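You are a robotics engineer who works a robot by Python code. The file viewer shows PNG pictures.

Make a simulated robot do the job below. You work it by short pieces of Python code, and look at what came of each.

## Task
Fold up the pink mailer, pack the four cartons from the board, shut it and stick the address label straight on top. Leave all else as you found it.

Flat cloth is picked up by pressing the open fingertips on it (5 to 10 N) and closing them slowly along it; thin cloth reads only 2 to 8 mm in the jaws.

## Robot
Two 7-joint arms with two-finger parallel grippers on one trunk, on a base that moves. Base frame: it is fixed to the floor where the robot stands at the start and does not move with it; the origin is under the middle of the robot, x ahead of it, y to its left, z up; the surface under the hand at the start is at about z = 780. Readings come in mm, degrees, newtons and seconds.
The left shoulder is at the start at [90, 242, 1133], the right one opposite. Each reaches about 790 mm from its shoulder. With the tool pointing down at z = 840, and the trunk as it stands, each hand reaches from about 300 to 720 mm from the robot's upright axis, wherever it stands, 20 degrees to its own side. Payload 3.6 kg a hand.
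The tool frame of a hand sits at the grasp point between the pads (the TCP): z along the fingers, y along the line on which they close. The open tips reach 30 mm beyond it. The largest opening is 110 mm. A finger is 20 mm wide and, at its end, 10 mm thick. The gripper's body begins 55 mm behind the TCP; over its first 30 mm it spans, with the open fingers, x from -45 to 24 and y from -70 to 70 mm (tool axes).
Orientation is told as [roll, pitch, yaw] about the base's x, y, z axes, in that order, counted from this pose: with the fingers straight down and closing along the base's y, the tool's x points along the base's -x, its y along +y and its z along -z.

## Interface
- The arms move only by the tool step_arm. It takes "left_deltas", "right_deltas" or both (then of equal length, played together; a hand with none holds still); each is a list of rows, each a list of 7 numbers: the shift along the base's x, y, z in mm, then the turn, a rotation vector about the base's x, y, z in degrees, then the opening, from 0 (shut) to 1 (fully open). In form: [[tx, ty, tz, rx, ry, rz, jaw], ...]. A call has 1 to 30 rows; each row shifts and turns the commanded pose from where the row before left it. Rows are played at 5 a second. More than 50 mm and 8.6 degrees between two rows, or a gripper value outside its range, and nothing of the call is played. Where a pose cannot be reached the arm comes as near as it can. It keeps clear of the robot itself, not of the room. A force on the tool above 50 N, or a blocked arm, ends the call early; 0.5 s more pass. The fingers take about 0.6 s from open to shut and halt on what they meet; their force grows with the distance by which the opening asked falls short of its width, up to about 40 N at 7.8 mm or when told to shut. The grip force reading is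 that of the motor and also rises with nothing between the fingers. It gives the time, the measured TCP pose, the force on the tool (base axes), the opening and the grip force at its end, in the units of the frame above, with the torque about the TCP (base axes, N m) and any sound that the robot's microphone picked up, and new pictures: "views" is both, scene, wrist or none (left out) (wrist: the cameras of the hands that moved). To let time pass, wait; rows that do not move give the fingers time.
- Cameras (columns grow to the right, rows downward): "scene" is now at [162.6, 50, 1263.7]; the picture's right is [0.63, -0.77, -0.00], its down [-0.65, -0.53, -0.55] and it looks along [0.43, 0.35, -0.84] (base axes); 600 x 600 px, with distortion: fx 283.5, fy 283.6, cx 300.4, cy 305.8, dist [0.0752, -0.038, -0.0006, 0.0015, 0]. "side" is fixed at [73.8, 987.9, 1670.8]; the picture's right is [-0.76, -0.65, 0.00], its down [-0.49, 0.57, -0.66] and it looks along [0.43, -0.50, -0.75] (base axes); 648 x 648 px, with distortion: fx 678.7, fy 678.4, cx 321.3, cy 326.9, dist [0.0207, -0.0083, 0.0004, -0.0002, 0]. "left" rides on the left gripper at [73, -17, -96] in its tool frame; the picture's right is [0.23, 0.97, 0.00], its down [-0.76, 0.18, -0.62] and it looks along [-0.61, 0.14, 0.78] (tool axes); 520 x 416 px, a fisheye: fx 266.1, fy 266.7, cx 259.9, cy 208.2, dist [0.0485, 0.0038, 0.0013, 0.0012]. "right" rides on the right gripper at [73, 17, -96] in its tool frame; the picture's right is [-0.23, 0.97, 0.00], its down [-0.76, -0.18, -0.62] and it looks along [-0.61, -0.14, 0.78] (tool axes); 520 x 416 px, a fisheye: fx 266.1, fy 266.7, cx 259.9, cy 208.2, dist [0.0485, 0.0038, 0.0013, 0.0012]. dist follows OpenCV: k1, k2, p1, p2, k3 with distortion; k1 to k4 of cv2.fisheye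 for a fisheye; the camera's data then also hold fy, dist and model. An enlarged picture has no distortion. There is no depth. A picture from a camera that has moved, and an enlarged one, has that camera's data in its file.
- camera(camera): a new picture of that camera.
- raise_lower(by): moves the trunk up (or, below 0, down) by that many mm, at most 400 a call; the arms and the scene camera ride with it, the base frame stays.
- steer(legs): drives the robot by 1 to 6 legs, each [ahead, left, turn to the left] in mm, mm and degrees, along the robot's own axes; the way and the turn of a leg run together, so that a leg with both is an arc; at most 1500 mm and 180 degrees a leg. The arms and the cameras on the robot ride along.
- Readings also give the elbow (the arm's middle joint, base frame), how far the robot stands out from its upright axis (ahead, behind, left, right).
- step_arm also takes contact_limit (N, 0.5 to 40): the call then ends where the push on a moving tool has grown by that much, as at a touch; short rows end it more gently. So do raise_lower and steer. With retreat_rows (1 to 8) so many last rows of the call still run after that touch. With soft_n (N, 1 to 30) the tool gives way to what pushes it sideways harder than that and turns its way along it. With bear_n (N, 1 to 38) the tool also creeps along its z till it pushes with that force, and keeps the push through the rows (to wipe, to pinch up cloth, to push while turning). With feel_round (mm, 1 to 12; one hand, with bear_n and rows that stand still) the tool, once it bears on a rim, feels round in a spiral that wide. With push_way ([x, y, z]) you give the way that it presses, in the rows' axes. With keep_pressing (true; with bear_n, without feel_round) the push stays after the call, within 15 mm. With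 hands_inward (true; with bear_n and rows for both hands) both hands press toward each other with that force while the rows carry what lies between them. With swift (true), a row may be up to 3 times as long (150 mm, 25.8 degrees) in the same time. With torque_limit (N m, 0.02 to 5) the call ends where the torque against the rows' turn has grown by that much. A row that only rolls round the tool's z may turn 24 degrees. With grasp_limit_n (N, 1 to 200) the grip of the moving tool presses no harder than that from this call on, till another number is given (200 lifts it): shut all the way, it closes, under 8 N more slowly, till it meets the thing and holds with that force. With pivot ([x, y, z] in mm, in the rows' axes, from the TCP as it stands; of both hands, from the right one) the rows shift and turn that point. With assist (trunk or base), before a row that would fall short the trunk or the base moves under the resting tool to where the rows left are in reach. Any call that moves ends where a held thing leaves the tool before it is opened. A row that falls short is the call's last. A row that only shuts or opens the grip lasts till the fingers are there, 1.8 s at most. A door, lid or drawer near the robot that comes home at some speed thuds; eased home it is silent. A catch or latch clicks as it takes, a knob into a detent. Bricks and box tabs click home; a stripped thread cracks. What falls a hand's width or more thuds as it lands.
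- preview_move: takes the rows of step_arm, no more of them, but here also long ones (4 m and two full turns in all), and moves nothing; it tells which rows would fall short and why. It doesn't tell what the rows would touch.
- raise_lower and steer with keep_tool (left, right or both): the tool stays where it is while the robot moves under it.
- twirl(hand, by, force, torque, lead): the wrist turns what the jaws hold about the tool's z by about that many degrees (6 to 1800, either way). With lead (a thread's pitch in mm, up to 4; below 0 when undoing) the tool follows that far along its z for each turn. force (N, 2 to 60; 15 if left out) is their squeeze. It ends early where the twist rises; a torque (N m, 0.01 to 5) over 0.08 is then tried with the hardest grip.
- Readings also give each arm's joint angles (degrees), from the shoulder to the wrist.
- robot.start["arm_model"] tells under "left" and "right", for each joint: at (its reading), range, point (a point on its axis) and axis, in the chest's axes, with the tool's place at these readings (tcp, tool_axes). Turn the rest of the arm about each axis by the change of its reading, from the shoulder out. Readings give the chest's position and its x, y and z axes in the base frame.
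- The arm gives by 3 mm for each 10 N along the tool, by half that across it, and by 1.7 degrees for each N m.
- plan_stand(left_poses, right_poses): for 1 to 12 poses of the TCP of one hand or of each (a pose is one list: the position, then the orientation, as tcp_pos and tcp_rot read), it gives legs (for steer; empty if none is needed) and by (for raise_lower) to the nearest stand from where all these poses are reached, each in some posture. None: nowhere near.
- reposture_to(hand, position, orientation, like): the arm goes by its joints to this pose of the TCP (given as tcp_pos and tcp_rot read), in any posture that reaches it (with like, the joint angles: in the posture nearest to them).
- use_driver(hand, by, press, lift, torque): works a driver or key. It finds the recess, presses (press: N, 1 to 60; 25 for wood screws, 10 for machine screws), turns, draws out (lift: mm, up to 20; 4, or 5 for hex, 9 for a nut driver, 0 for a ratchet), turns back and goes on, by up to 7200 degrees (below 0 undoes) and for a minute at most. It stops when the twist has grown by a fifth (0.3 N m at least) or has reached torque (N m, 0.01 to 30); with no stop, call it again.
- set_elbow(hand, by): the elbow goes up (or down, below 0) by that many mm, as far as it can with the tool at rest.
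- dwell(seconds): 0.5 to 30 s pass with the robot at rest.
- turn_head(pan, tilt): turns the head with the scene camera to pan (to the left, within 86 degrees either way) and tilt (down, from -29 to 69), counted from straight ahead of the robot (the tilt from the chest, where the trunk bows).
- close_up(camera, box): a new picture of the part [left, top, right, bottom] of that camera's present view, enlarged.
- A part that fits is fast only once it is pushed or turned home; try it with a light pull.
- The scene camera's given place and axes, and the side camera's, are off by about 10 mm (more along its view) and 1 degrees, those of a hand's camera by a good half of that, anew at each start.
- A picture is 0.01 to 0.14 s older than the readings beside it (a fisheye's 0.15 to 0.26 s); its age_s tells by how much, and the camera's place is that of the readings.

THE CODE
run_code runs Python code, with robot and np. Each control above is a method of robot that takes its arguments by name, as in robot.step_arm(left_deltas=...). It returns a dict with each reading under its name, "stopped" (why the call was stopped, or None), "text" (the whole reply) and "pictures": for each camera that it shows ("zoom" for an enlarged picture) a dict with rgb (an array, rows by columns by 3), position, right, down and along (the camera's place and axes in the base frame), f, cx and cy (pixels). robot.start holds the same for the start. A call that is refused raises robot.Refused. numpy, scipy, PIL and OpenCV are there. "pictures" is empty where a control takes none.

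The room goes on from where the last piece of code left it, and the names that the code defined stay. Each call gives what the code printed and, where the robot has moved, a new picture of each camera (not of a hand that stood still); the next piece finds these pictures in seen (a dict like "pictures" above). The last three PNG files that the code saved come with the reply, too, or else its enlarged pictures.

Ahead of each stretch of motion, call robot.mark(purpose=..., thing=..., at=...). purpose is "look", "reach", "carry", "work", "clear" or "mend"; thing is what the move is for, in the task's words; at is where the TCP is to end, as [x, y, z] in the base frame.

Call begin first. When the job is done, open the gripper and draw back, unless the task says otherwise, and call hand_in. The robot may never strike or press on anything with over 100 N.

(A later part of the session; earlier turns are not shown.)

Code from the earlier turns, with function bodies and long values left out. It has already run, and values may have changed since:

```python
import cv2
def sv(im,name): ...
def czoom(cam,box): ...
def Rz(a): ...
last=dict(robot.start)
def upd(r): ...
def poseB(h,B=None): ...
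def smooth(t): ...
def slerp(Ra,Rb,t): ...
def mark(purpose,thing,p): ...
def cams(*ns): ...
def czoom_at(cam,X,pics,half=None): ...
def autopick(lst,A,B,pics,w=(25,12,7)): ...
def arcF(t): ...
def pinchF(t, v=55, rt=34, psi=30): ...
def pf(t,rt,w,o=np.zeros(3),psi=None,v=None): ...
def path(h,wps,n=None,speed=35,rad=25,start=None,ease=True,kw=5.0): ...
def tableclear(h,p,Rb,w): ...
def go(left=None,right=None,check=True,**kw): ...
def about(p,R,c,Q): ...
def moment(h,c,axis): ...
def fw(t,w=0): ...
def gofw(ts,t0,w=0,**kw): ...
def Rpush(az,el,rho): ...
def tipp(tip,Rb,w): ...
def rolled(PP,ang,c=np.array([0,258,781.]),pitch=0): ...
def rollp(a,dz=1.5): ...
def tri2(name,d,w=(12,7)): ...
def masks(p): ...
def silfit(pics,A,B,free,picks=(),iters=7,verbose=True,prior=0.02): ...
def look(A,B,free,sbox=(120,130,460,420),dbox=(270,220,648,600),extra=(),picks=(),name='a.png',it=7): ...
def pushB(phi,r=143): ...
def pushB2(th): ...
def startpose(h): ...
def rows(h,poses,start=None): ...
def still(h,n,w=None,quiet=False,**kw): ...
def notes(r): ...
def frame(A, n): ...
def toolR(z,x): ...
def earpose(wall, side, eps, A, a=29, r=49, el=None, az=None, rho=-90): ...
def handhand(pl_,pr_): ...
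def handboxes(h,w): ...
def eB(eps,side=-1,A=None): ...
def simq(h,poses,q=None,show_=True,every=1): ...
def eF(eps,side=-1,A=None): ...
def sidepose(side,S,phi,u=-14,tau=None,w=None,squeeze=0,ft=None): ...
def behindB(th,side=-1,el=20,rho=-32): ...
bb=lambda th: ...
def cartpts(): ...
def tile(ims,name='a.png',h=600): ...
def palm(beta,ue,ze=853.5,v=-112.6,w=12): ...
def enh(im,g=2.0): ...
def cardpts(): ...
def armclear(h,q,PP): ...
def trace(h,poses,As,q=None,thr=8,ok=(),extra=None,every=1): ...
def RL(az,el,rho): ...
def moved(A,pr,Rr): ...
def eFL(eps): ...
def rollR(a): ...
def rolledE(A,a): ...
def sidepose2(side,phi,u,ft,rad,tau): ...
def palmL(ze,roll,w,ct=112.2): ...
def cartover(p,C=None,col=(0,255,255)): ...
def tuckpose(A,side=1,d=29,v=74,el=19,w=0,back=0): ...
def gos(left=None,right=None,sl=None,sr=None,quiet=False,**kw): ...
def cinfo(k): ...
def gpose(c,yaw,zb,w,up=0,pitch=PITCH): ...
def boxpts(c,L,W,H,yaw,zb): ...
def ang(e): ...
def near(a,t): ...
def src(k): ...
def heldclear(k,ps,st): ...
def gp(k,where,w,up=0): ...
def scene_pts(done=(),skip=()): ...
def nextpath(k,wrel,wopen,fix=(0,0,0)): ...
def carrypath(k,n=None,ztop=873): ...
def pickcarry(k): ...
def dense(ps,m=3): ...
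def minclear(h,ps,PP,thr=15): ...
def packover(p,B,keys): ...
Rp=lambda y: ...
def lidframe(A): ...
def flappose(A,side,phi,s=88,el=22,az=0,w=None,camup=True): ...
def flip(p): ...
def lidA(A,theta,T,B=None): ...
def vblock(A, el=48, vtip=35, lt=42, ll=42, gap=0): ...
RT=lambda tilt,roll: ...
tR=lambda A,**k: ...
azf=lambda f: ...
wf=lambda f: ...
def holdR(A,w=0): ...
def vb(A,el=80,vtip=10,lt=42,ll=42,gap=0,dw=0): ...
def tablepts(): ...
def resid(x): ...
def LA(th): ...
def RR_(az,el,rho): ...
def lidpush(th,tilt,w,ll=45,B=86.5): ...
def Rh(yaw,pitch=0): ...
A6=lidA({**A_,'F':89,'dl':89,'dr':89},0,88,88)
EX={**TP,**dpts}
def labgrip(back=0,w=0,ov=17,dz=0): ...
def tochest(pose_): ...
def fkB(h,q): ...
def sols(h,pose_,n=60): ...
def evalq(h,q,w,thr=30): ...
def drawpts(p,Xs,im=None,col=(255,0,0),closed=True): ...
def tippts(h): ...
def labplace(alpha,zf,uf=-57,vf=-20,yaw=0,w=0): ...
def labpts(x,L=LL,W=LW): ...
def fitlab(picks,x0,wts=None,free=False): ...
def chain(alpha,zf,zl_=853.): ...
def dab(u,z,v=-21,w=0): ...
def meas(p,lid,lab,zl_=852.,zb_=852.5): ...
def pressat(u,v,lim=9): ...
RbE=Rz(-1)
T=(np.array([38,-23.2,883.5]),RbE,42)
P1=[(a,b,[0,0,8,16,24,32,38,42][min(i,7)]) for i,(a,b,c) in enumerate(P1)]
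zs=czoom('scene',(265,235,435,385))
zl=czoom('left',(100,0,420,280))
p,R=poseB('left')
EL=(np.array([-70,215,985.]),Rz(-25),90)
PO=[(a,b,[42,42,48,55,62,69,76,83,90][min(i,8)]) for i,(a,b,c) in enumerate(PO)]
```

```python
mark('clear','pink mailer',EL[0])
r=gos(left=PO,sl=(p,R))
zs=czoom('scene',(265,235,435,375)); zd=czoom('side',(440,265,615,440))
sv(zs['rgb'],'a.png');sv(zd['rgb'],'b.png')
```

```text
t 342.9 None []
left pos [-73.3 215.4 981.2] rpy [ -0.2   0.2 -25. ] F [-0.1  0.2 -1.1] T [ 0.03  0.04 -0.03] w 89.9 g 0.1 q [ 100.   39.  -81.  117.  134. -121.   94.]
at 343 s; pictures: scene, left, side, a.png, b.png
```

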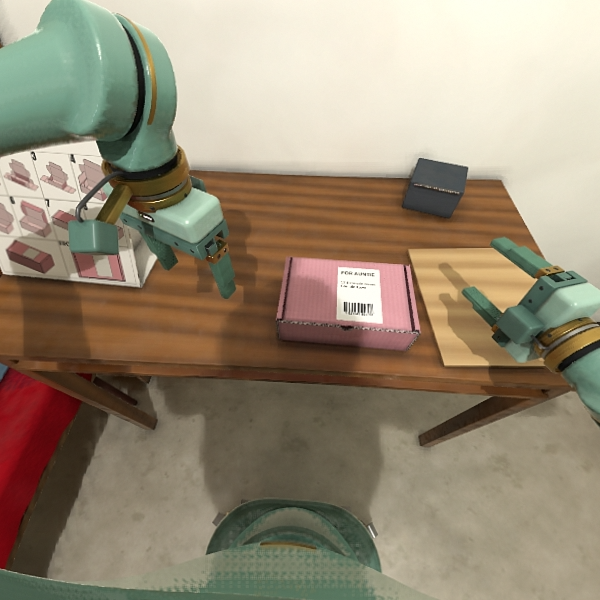

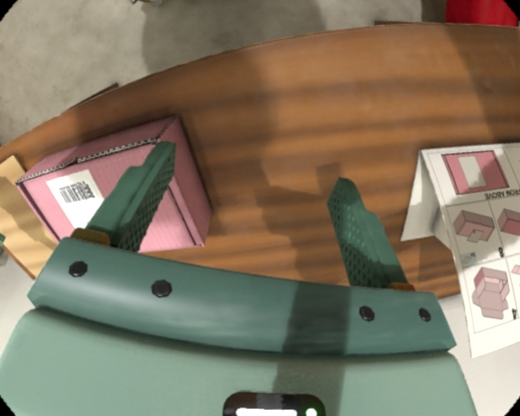

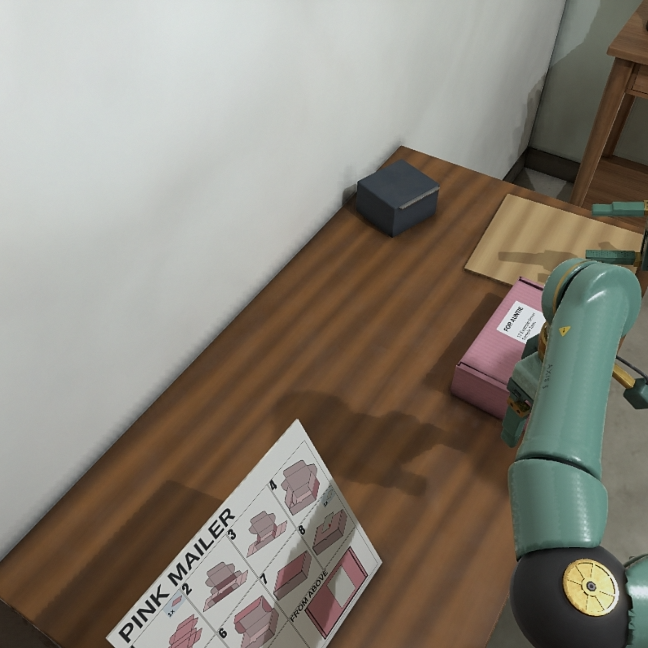

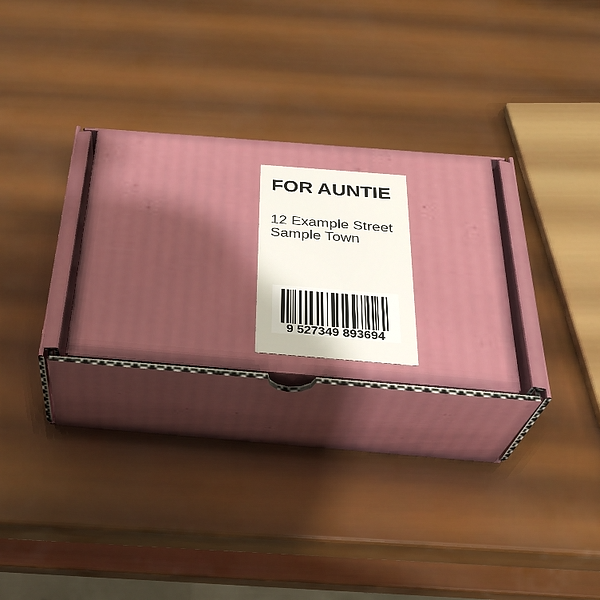

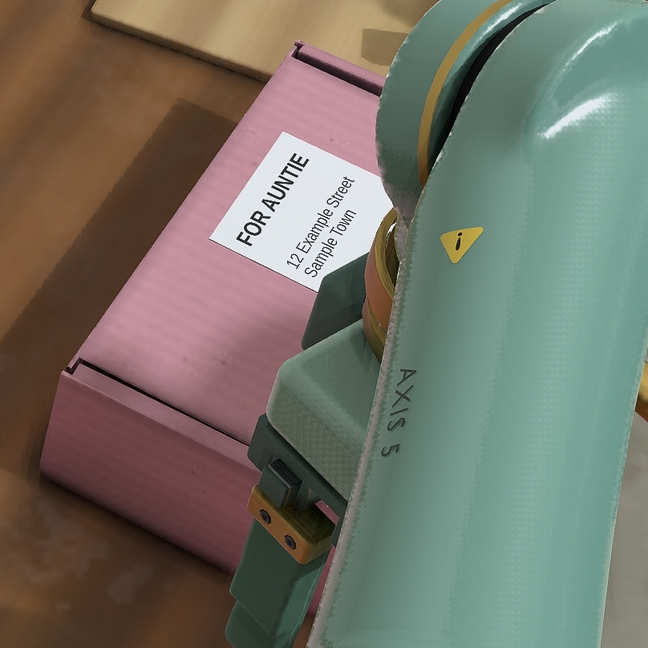

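```python
r=upd(robot.dwell(seconds=2));print(notes(r))
zs2=czoom('scene',(265,235,435,375))
print('change',np.abs(cv2.GaussianBlur(zs2['rgb'].astype(float),(0,0),1.5)-cv2.GaussianBlur(zs['rgb'].astype(float),(0,0),1.5)).max().round(1))
C,Lb=meas(zs2,[(98,131),(492,160),(521,390),(69,354)],[(261,165),(406.5,175.5),(419,365),(256,352)])
d=robot.camera(camera='side')['pictures']['side']
d0=robot.start['pictures']['side']
tile([d0['rgb'],d['rgb']],'a.png',h=648)
zl=czoom('left',(10,105,230,265));tile([zs2['rgb'],zl['rgb']],'b.png')
```

```text
[]
change 47.0
lid [ -2.3  -2.3 852. ] [-1.18 -0.84 -0.26 -1.8 ] -1.02
label [ -6.3 -22.9 852.5] [-0.99 -0.9  -1.08 -1.65] -1.16
[[ 51.8  13.6 852.5]
 [ 50.5 -62.1 852.5]
 [-64.5 -58.8 852.5]
 [-63.3  15.8 852.5]]
at 345 s; pictures: scene, side, a.png, b.png
```

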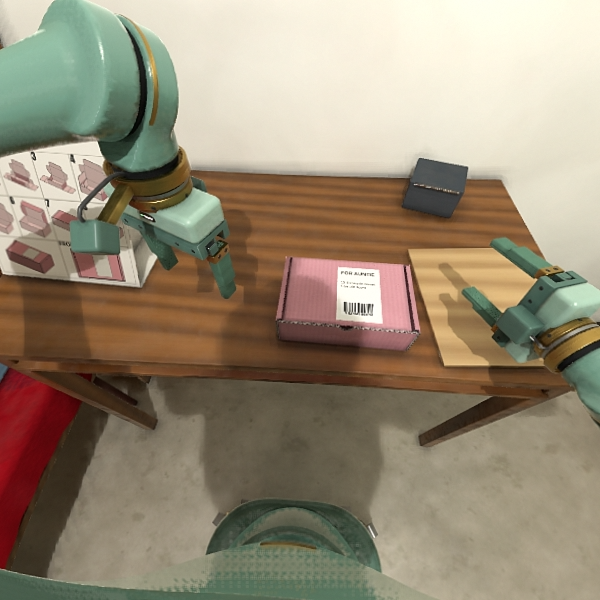

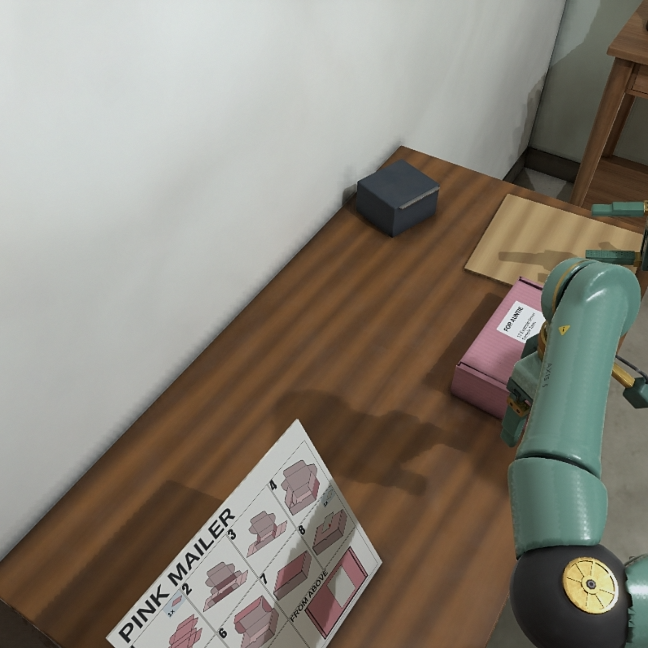

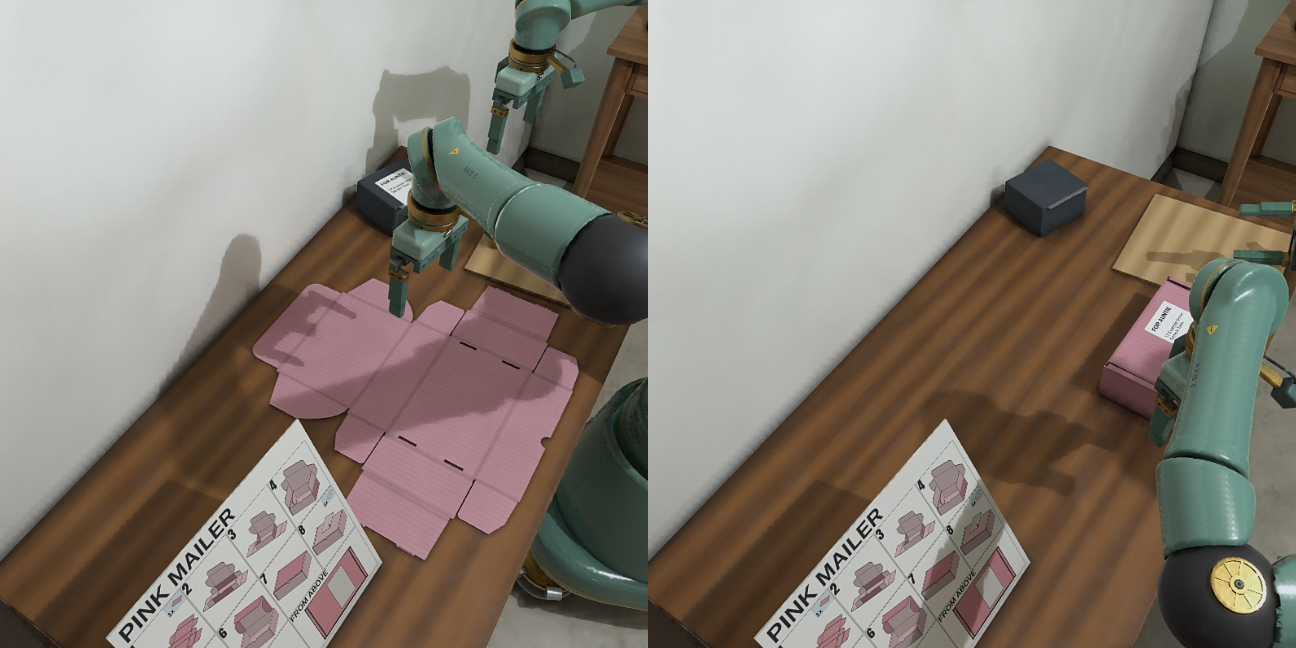

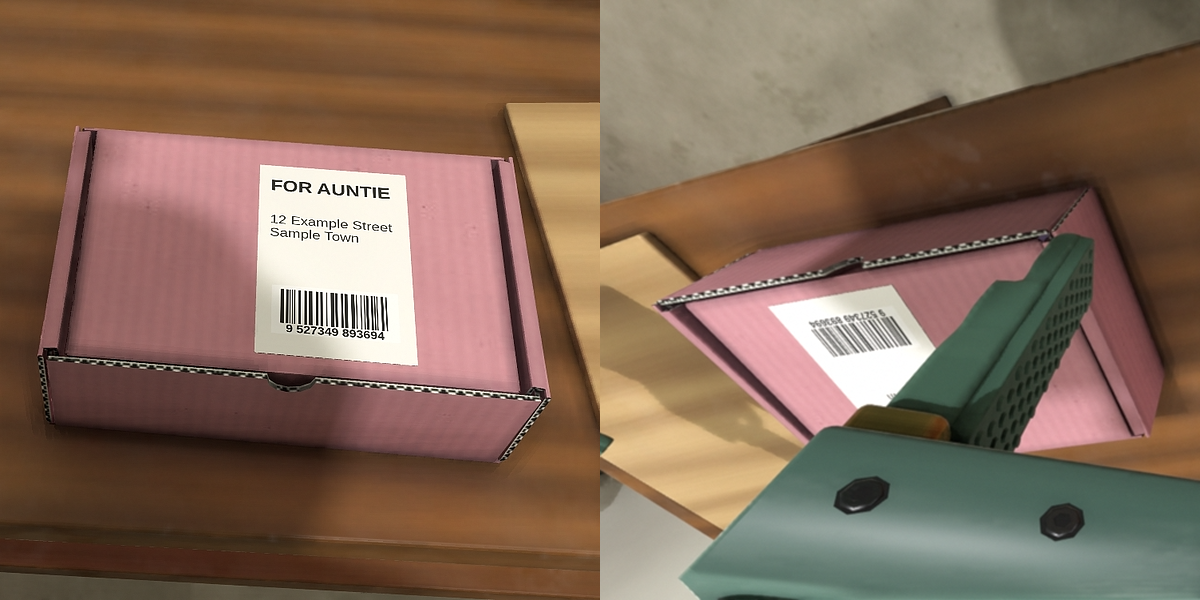

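Request:
hand_in()

```text
Handed in.
```

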